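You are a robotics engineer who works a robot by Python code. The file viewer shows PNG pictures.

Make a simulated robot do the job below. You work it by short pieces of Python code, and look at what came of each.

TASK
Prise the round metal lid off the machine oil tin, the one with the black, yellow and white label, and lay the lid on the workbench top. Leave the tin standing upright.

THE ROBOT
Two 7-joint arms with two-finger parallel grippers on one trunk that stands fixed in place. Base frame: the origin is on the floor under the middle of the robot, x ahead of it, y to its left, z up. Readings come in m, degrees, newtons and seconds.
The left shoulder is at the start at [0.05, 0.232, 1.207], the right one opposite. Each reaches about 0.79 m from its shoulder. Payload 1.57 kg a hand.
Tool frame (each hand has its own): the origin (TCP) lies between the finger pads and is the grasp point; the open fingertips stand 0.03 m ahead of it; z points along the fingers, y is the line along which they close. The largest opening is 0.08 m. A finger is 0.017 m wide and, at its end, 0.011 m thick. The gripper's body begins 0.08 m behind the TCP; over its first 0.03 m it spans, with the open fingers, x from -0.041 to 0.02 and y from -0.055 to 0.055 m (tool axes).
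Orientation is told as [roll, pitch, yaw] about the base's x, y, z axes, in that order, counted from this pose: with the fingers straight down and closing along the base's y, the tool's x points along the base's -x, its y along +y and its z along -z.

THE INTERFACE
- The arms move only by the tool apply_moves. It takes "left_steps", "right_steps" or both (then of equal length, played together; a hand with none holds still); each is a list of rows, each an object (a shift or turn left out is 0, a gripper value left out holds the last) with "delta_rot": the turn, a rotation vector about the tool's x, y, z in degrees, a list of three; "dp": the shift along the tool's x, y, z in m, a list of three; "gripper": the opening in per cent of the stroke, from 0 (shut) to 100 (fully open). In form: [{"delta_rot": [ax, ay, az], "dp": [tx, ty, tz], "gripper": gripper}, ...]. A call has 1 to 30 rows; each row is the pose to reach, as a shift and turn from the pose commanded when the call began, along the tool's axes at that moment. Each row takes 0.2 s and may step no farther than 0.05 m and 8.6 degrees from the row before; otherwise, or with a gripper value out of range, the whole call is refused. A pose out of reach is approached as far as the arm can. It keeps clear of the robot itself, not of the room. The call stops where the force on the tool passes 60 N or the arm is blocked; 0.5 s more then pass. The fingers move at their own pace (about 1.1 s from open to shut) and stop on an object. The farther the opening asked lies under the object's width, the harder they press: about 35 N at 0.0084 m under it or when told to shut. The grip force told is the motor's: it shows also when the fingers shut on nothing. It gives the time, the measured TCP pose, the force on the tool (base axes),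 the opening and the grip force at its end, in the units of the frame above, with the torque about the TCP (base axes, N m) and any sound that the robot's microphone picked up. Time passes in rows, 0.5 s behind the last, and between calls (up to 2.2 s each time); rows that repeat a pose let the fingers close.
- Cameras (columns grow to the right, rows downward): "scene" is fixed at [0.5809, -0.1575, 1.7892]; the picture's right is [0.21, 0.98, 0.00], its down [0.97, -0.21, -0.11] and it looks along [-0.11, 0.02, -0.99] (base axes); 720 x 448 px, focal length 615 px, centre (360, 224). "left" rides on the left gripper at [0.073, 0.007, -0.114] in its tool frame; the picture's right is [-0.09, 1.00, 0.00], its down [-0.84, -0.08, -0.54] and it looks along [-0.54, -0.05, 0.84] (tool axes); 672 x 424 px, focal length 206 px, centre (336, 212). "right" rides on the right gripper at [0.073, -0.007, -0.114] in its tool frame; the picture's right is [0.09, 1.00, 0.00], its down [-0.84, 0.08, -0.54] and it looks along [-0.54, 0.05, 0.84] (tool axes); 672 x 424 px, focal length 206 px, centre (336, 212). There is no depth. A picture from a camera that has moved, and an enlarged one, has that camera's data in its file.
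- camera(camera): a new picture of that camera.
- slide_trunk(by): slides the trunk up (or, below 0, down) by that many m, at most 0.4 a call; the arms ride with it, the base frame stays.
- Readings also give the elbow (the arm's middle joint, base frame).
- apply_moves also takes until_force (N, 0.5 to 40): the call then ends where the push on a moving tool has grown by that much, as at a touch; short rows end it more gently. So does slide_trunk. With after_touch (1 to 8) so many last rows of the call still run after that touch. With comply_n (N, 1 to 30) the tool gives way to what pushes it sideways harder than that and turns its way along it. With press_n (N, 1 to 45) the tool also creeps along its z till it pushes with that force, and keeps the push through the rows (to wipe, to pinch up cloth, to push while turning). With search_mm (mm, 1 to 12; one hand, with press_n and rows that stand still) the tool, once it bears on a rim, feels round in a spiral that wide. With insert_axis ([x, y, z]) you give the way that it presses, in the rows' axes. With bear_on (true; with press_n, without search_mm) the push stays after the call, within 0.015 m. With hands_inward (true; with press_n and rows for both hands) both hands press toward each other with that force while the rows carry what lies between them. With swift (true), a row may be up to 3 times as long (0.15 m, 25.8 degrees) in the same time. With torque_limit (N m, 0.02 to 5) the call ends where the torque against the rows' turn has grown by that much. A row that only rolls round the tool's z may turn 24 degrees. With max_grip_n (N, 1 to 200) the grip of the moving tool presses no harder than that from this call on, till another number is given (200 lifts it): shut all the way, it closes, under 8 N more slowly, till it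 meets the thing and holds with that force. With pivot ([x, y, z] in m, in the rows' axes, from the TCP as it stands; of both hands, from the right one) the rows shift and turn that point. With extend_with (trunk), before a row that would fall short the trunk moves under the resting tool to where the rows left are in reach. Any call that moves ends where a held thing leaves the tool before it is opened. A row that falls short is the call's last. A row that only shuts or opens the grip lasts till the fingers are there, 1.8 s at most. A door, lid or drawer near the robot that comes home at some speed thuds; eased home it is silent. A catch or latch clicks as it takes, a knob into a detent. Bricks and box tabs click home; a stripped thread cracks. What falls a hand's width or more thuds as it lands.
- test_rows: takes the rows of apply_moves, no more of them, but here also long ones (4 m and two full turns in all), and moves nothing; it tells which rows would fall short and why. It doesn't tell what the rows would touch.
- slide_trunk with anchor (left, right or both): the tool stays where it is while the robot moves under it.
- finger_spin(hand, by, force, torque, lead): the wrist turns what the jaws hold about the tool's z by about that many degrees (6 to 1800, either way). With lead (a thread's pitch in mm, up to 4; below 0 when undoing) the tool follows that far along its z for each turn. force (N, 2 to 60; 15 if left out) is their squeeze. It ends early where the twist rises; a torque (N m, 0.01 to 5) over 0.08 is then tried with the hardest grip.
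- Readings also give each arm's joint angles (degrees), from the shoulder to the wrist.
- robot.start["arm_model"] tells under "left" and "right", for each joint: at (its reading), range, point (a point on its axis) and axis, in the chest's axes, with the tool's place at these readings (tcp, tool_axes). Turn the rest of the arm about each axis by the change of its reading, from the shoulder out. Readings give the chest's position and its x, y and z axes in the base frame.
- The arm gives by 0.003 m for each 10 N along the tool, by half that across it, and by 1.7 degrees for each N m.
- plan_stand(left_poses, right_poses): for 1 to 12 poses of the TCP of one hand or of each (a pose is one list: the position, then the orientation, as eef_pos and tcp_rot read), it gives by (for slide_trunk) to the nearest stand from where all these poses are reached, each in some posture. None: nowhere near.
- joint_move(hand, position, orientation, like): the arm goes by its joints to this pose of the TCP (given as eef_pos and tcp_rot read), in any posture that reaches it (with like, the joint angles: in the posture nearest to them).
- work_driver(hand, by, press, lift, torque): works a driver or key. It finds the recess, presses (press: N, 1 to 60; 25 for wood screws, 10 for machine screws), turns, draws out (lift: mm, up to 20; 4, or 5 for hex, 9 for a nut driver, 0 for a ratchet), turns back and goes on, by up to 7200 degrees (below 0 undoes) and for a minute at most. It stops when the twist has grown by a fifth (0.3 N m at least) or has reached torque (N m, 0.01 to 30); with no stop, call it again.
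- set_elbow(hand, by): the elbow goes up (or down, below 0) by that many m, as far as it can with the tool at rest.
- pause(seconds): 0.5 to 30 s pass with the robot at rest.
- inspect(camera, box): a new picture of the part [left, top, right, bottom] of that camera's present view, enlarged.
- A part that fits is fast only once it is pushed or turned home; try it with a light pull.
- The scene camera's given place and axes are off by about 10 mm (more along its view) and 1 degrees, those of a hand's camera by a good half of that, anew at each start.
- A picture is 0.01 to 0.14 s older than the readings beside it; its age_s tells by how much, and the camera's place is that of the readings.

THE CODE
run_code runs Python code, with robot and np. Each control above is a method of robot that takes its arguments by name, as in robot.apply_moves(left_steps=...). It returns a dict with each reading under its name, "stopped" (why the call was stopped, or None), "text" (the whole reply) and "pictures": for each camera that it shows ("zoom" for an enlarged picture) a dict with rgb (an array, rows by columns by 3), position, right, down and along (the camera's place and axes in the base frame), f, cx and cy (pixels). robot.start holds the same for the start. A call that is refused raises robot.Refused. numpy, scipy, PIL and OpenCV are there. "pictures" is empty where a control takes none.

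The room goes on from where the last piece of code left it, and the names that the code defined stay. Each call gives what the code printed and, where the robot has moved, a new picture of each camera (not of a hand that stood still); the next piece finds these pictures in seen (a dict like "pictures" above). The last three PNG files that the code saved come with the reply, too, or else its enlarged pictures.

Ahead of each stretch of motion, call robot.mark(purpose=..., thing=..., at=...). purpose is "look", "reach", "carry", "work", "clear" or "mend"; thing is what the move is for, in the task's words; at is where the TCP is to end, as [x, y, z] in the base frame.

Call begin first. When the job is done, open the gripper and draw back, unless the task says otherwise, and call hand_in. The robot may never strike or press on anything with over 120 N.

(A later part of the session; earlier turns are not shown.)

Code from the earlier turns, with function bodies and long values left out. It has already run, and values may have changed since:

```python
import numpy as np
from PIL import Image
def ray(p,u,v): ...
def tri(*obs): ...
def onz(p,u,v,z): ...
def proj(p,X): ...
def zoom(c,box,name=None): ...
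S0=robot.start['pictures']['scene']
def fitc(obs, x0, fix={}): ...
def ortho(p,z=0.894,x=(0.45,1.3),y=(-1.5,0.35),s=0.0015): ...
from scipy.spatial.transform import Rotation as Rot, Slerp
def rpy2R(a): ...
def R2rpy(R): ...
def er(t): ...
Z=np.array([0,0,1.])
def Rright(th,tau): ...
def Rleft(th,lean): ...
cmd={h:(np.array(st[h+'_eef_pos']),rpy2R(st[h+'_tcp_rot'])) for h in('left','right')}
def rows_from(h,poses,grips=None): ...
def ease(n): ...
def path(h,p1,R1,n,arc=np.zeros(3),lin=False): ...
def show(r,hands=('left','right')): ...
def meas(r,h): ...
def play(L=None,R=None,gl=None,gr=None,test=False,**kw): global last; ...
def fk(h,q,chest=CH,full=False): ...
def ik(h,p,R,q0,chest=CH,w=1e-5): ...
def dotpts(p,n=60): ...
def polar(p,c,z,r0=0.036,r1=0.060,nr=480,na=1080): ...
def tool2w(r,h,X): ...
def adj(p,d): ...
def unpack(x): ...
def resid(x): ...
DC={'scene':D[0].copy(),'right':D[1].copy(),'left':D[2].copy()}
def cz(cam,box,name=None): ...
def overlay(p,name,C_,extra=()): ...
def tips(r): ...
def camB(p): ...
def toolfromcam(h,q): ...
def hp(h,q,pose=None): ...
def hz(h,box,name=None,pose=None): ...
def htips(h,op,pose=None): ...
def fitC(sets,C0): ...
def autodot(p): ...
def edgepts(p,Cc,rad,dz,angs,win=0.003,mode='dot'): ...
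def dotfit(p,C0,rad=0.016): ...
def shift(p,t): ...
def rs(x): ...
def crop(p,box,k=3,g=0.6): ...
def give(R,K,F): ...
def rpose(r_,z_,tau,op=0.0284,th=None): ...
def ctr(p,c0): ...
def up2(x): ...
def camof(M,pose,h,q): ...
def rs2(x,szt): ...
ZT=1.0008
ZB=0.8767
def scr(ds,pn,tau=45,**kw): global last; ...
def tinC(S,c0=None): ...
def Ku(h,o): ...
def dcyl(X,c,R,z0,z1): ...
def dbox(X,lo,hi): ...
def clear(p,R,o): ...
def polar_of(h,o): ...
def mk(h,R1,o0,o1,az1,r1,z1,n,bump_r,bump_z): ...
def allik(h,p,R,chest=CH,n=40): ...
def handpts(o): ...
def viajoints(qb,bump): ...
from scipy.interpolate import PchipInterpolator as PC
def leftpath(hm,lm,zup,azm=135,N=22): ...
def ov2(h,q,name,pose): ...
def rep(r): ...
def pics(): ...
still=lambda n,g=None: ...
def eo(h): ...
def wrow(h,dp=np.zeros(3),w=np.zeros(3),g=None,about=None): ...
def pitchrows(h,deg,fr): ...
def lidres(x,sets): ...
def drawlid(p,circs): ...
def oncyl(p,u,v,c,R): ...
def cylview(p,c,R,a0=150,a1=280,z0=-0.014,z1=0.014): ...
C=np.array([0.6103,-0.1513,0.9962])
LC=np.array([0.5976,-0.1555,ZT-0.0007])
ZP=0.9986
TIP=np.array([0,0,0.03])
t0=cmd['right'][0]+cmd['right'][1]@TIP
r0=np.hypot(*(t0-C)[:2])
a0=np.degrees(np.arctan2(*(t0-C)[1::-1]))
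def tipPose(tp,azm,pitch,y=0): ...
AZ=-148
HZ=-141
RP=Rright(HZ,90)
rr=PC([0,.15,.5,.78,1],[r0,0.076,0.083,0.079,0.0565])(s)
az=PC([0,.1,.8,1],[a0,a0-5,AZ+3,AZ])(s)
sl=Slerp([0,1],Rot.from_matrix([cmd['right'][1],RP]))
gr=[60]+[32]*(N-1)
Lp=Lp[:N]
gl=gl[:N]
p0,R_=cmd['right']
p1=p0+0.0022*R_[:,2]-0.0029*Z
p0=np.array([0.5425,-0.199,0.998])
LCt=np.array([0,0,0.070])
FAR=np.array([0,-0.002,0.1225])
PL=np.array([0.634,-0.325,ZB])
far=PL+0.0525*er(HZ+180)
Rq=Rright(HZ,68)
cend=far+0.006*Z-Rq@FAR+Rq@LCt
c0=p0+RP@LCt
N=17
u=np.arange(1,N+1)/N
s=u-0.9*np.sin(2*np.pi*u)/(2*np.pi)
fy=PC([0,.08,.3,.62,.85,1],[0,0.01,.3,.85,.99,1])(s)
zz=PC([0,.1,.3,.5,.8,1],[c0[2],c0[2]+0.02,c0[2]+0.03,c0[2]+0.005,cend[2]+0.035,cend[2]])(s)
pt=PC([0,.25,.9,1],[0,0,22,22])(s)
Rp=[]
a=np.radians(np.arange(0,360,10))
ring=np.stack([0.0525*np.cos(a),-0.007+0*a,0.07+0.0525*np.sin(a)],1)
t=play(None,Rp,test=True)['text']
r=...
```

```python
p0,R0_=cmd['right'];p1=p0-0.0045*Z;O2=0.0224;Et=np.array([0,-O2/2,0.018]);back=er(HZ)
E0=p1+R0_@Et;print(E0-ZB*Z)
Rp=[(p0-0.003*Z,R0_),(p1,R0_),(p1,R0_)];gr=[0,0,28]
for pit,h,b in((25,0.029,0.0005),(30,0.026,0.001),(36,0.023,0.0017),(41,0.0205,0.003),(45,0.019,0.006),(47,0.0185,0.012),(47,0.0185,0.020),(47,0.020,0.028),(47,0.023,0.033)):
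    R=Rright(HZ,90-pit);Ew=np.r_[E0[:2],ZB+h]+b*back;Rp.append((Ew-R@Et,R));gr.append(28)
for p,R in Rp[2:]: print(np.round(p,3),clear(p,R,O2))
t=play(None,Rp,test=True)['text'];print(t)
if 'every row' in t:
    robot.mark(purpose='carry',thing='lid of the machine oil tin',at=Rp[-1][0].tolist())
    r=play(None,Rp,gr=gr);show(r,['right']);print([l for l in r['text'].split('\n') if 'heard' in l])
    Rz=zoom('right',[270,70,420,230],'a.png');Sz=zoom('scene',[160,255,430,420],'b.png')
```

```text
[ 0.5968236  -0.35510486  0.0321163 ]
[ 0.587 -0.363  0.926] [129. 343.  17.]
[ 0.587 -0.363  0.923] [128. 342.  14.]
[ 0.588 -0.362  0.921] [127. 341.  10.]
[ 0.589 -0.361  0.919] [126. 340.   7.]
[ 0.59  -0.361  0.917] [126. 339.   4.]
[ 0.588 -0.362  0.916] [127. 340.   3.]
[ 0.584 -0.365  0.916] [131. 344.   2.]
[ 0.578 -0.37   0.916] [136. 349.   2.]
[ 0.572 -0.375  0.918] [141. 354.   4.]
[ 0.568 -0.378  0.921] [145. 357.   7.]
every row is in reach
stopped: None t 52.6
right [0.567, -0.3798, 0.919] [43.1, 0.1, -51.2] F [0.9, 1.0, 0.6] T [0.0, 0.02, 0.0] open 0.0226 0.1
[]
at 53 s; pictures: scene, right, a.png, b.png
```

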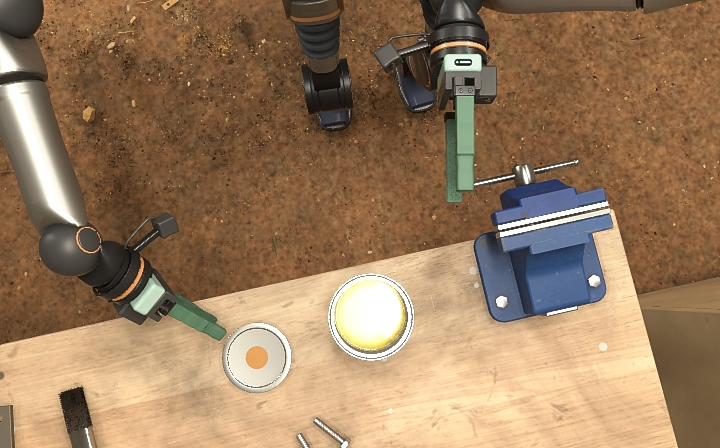

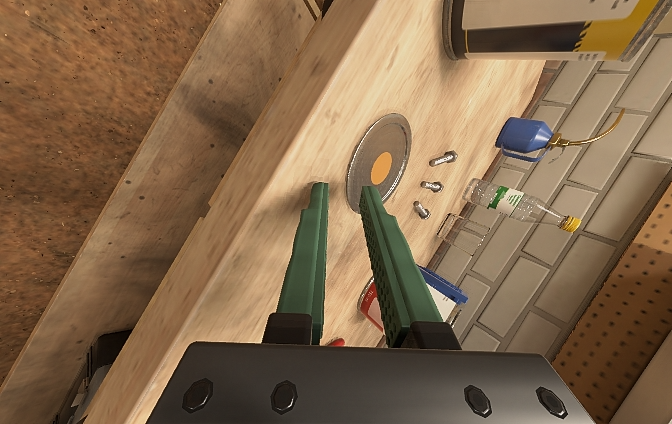

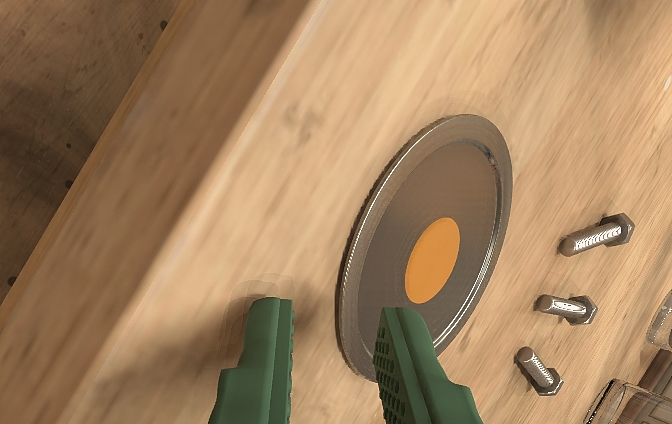

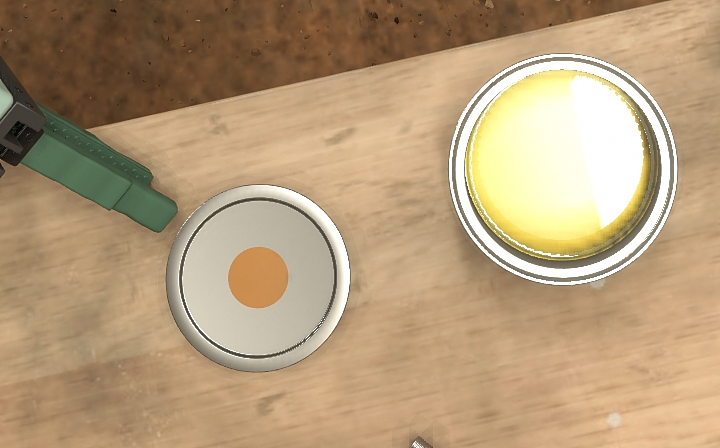

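```python
p1=np.array([0.50,-0.42,1.06]);Rp=path('right',p1,cmd['right'][1],8);gr=[28,28]+[100]*6
t=play(None,Rp,test=True)['text'];print(t,[clear(*a,0.08)[2] for a in Rp])
if 'every row' in t:
    robot.mark(purpose='clear',thing='lid of the machine oil tin',at=p1.tolist())
    r=play(None,Rp,gr=gr);show(r)
    Sz=adj(zoom('scene',[190,250,440,420],'a.png'),DC['scene'])
    Sf=adj(robot.camera(camera='scene')['pictures']['scene'],DC['scene'])
    print('lid',onz(Sf,257,357.5,ZB+0.003),'tin',onz(Sf,371,316.5,0.996),'tin at start',onz(Sf,371.7,317,0.996))
    Image.fromarray(np.vstack([S0['rgb'],Sf['rgb']])).save('b.png')
```

```text
every row is in reach [np.float64(0.0), np.float64(8.0), np.float64(30.0), np.float64(57.0), np.float64(84.0), np.float64(109.0), np.float64(125.0), np.float64(131.0)]
stopped: None t 54.7
left [0.471, -0.0212, 1.0981] [-89.0, -1.1, 77.0] F [0.0, 0.0, -0.5] T [0.0, 0.02, 0.01] open 0.08 0.1
right [0.5002, -0.42, 1.0582] [43.1, 0.0, -51.4] F [0.5, -0.3, 0.5] T [-0.01, -0.01, 0.0] open 0.0799 0.1
lid [ 0.63640543 -0.32295667  0.8797    ] tin [ 0.60966721 -0.15130885  0.996     ] tin at start [ 0.61045967 -0.15059314  0.996     ]
at 55 s; pictures: scene, right, a.png, b.png
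```

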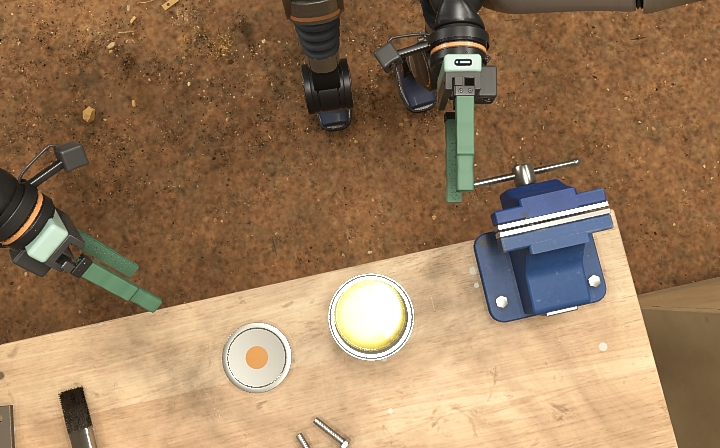

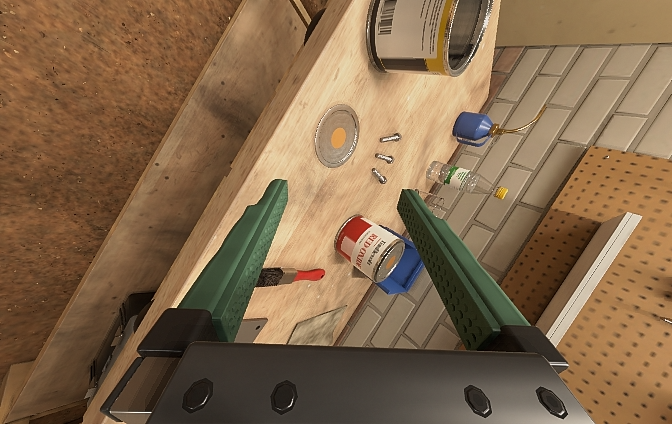

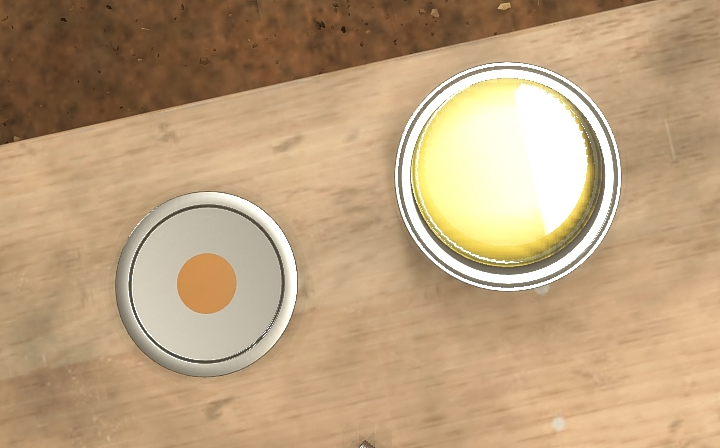

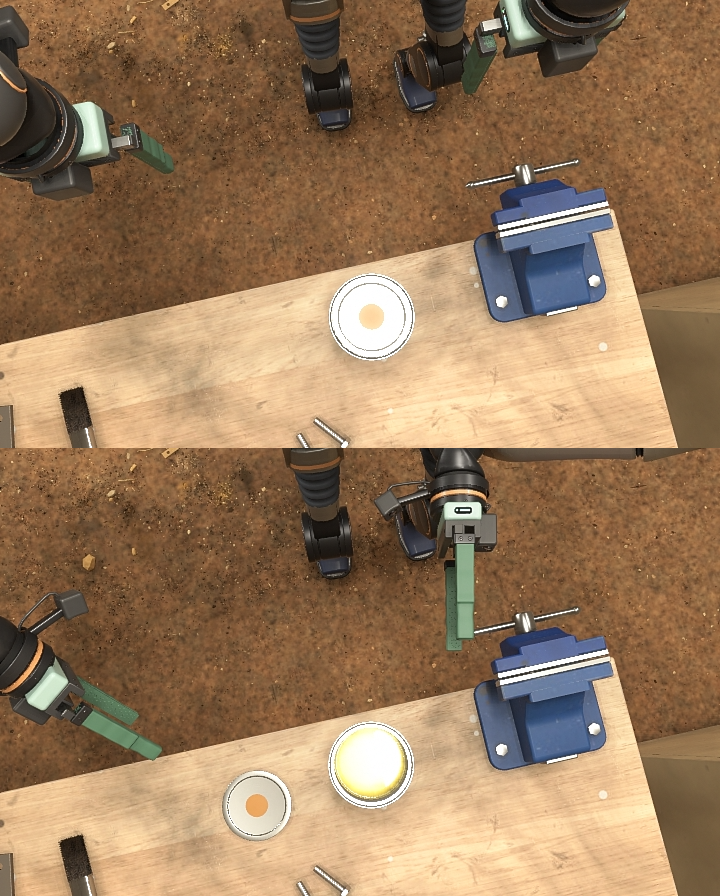

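Request:
hand_in()

```text
Handed in.
```

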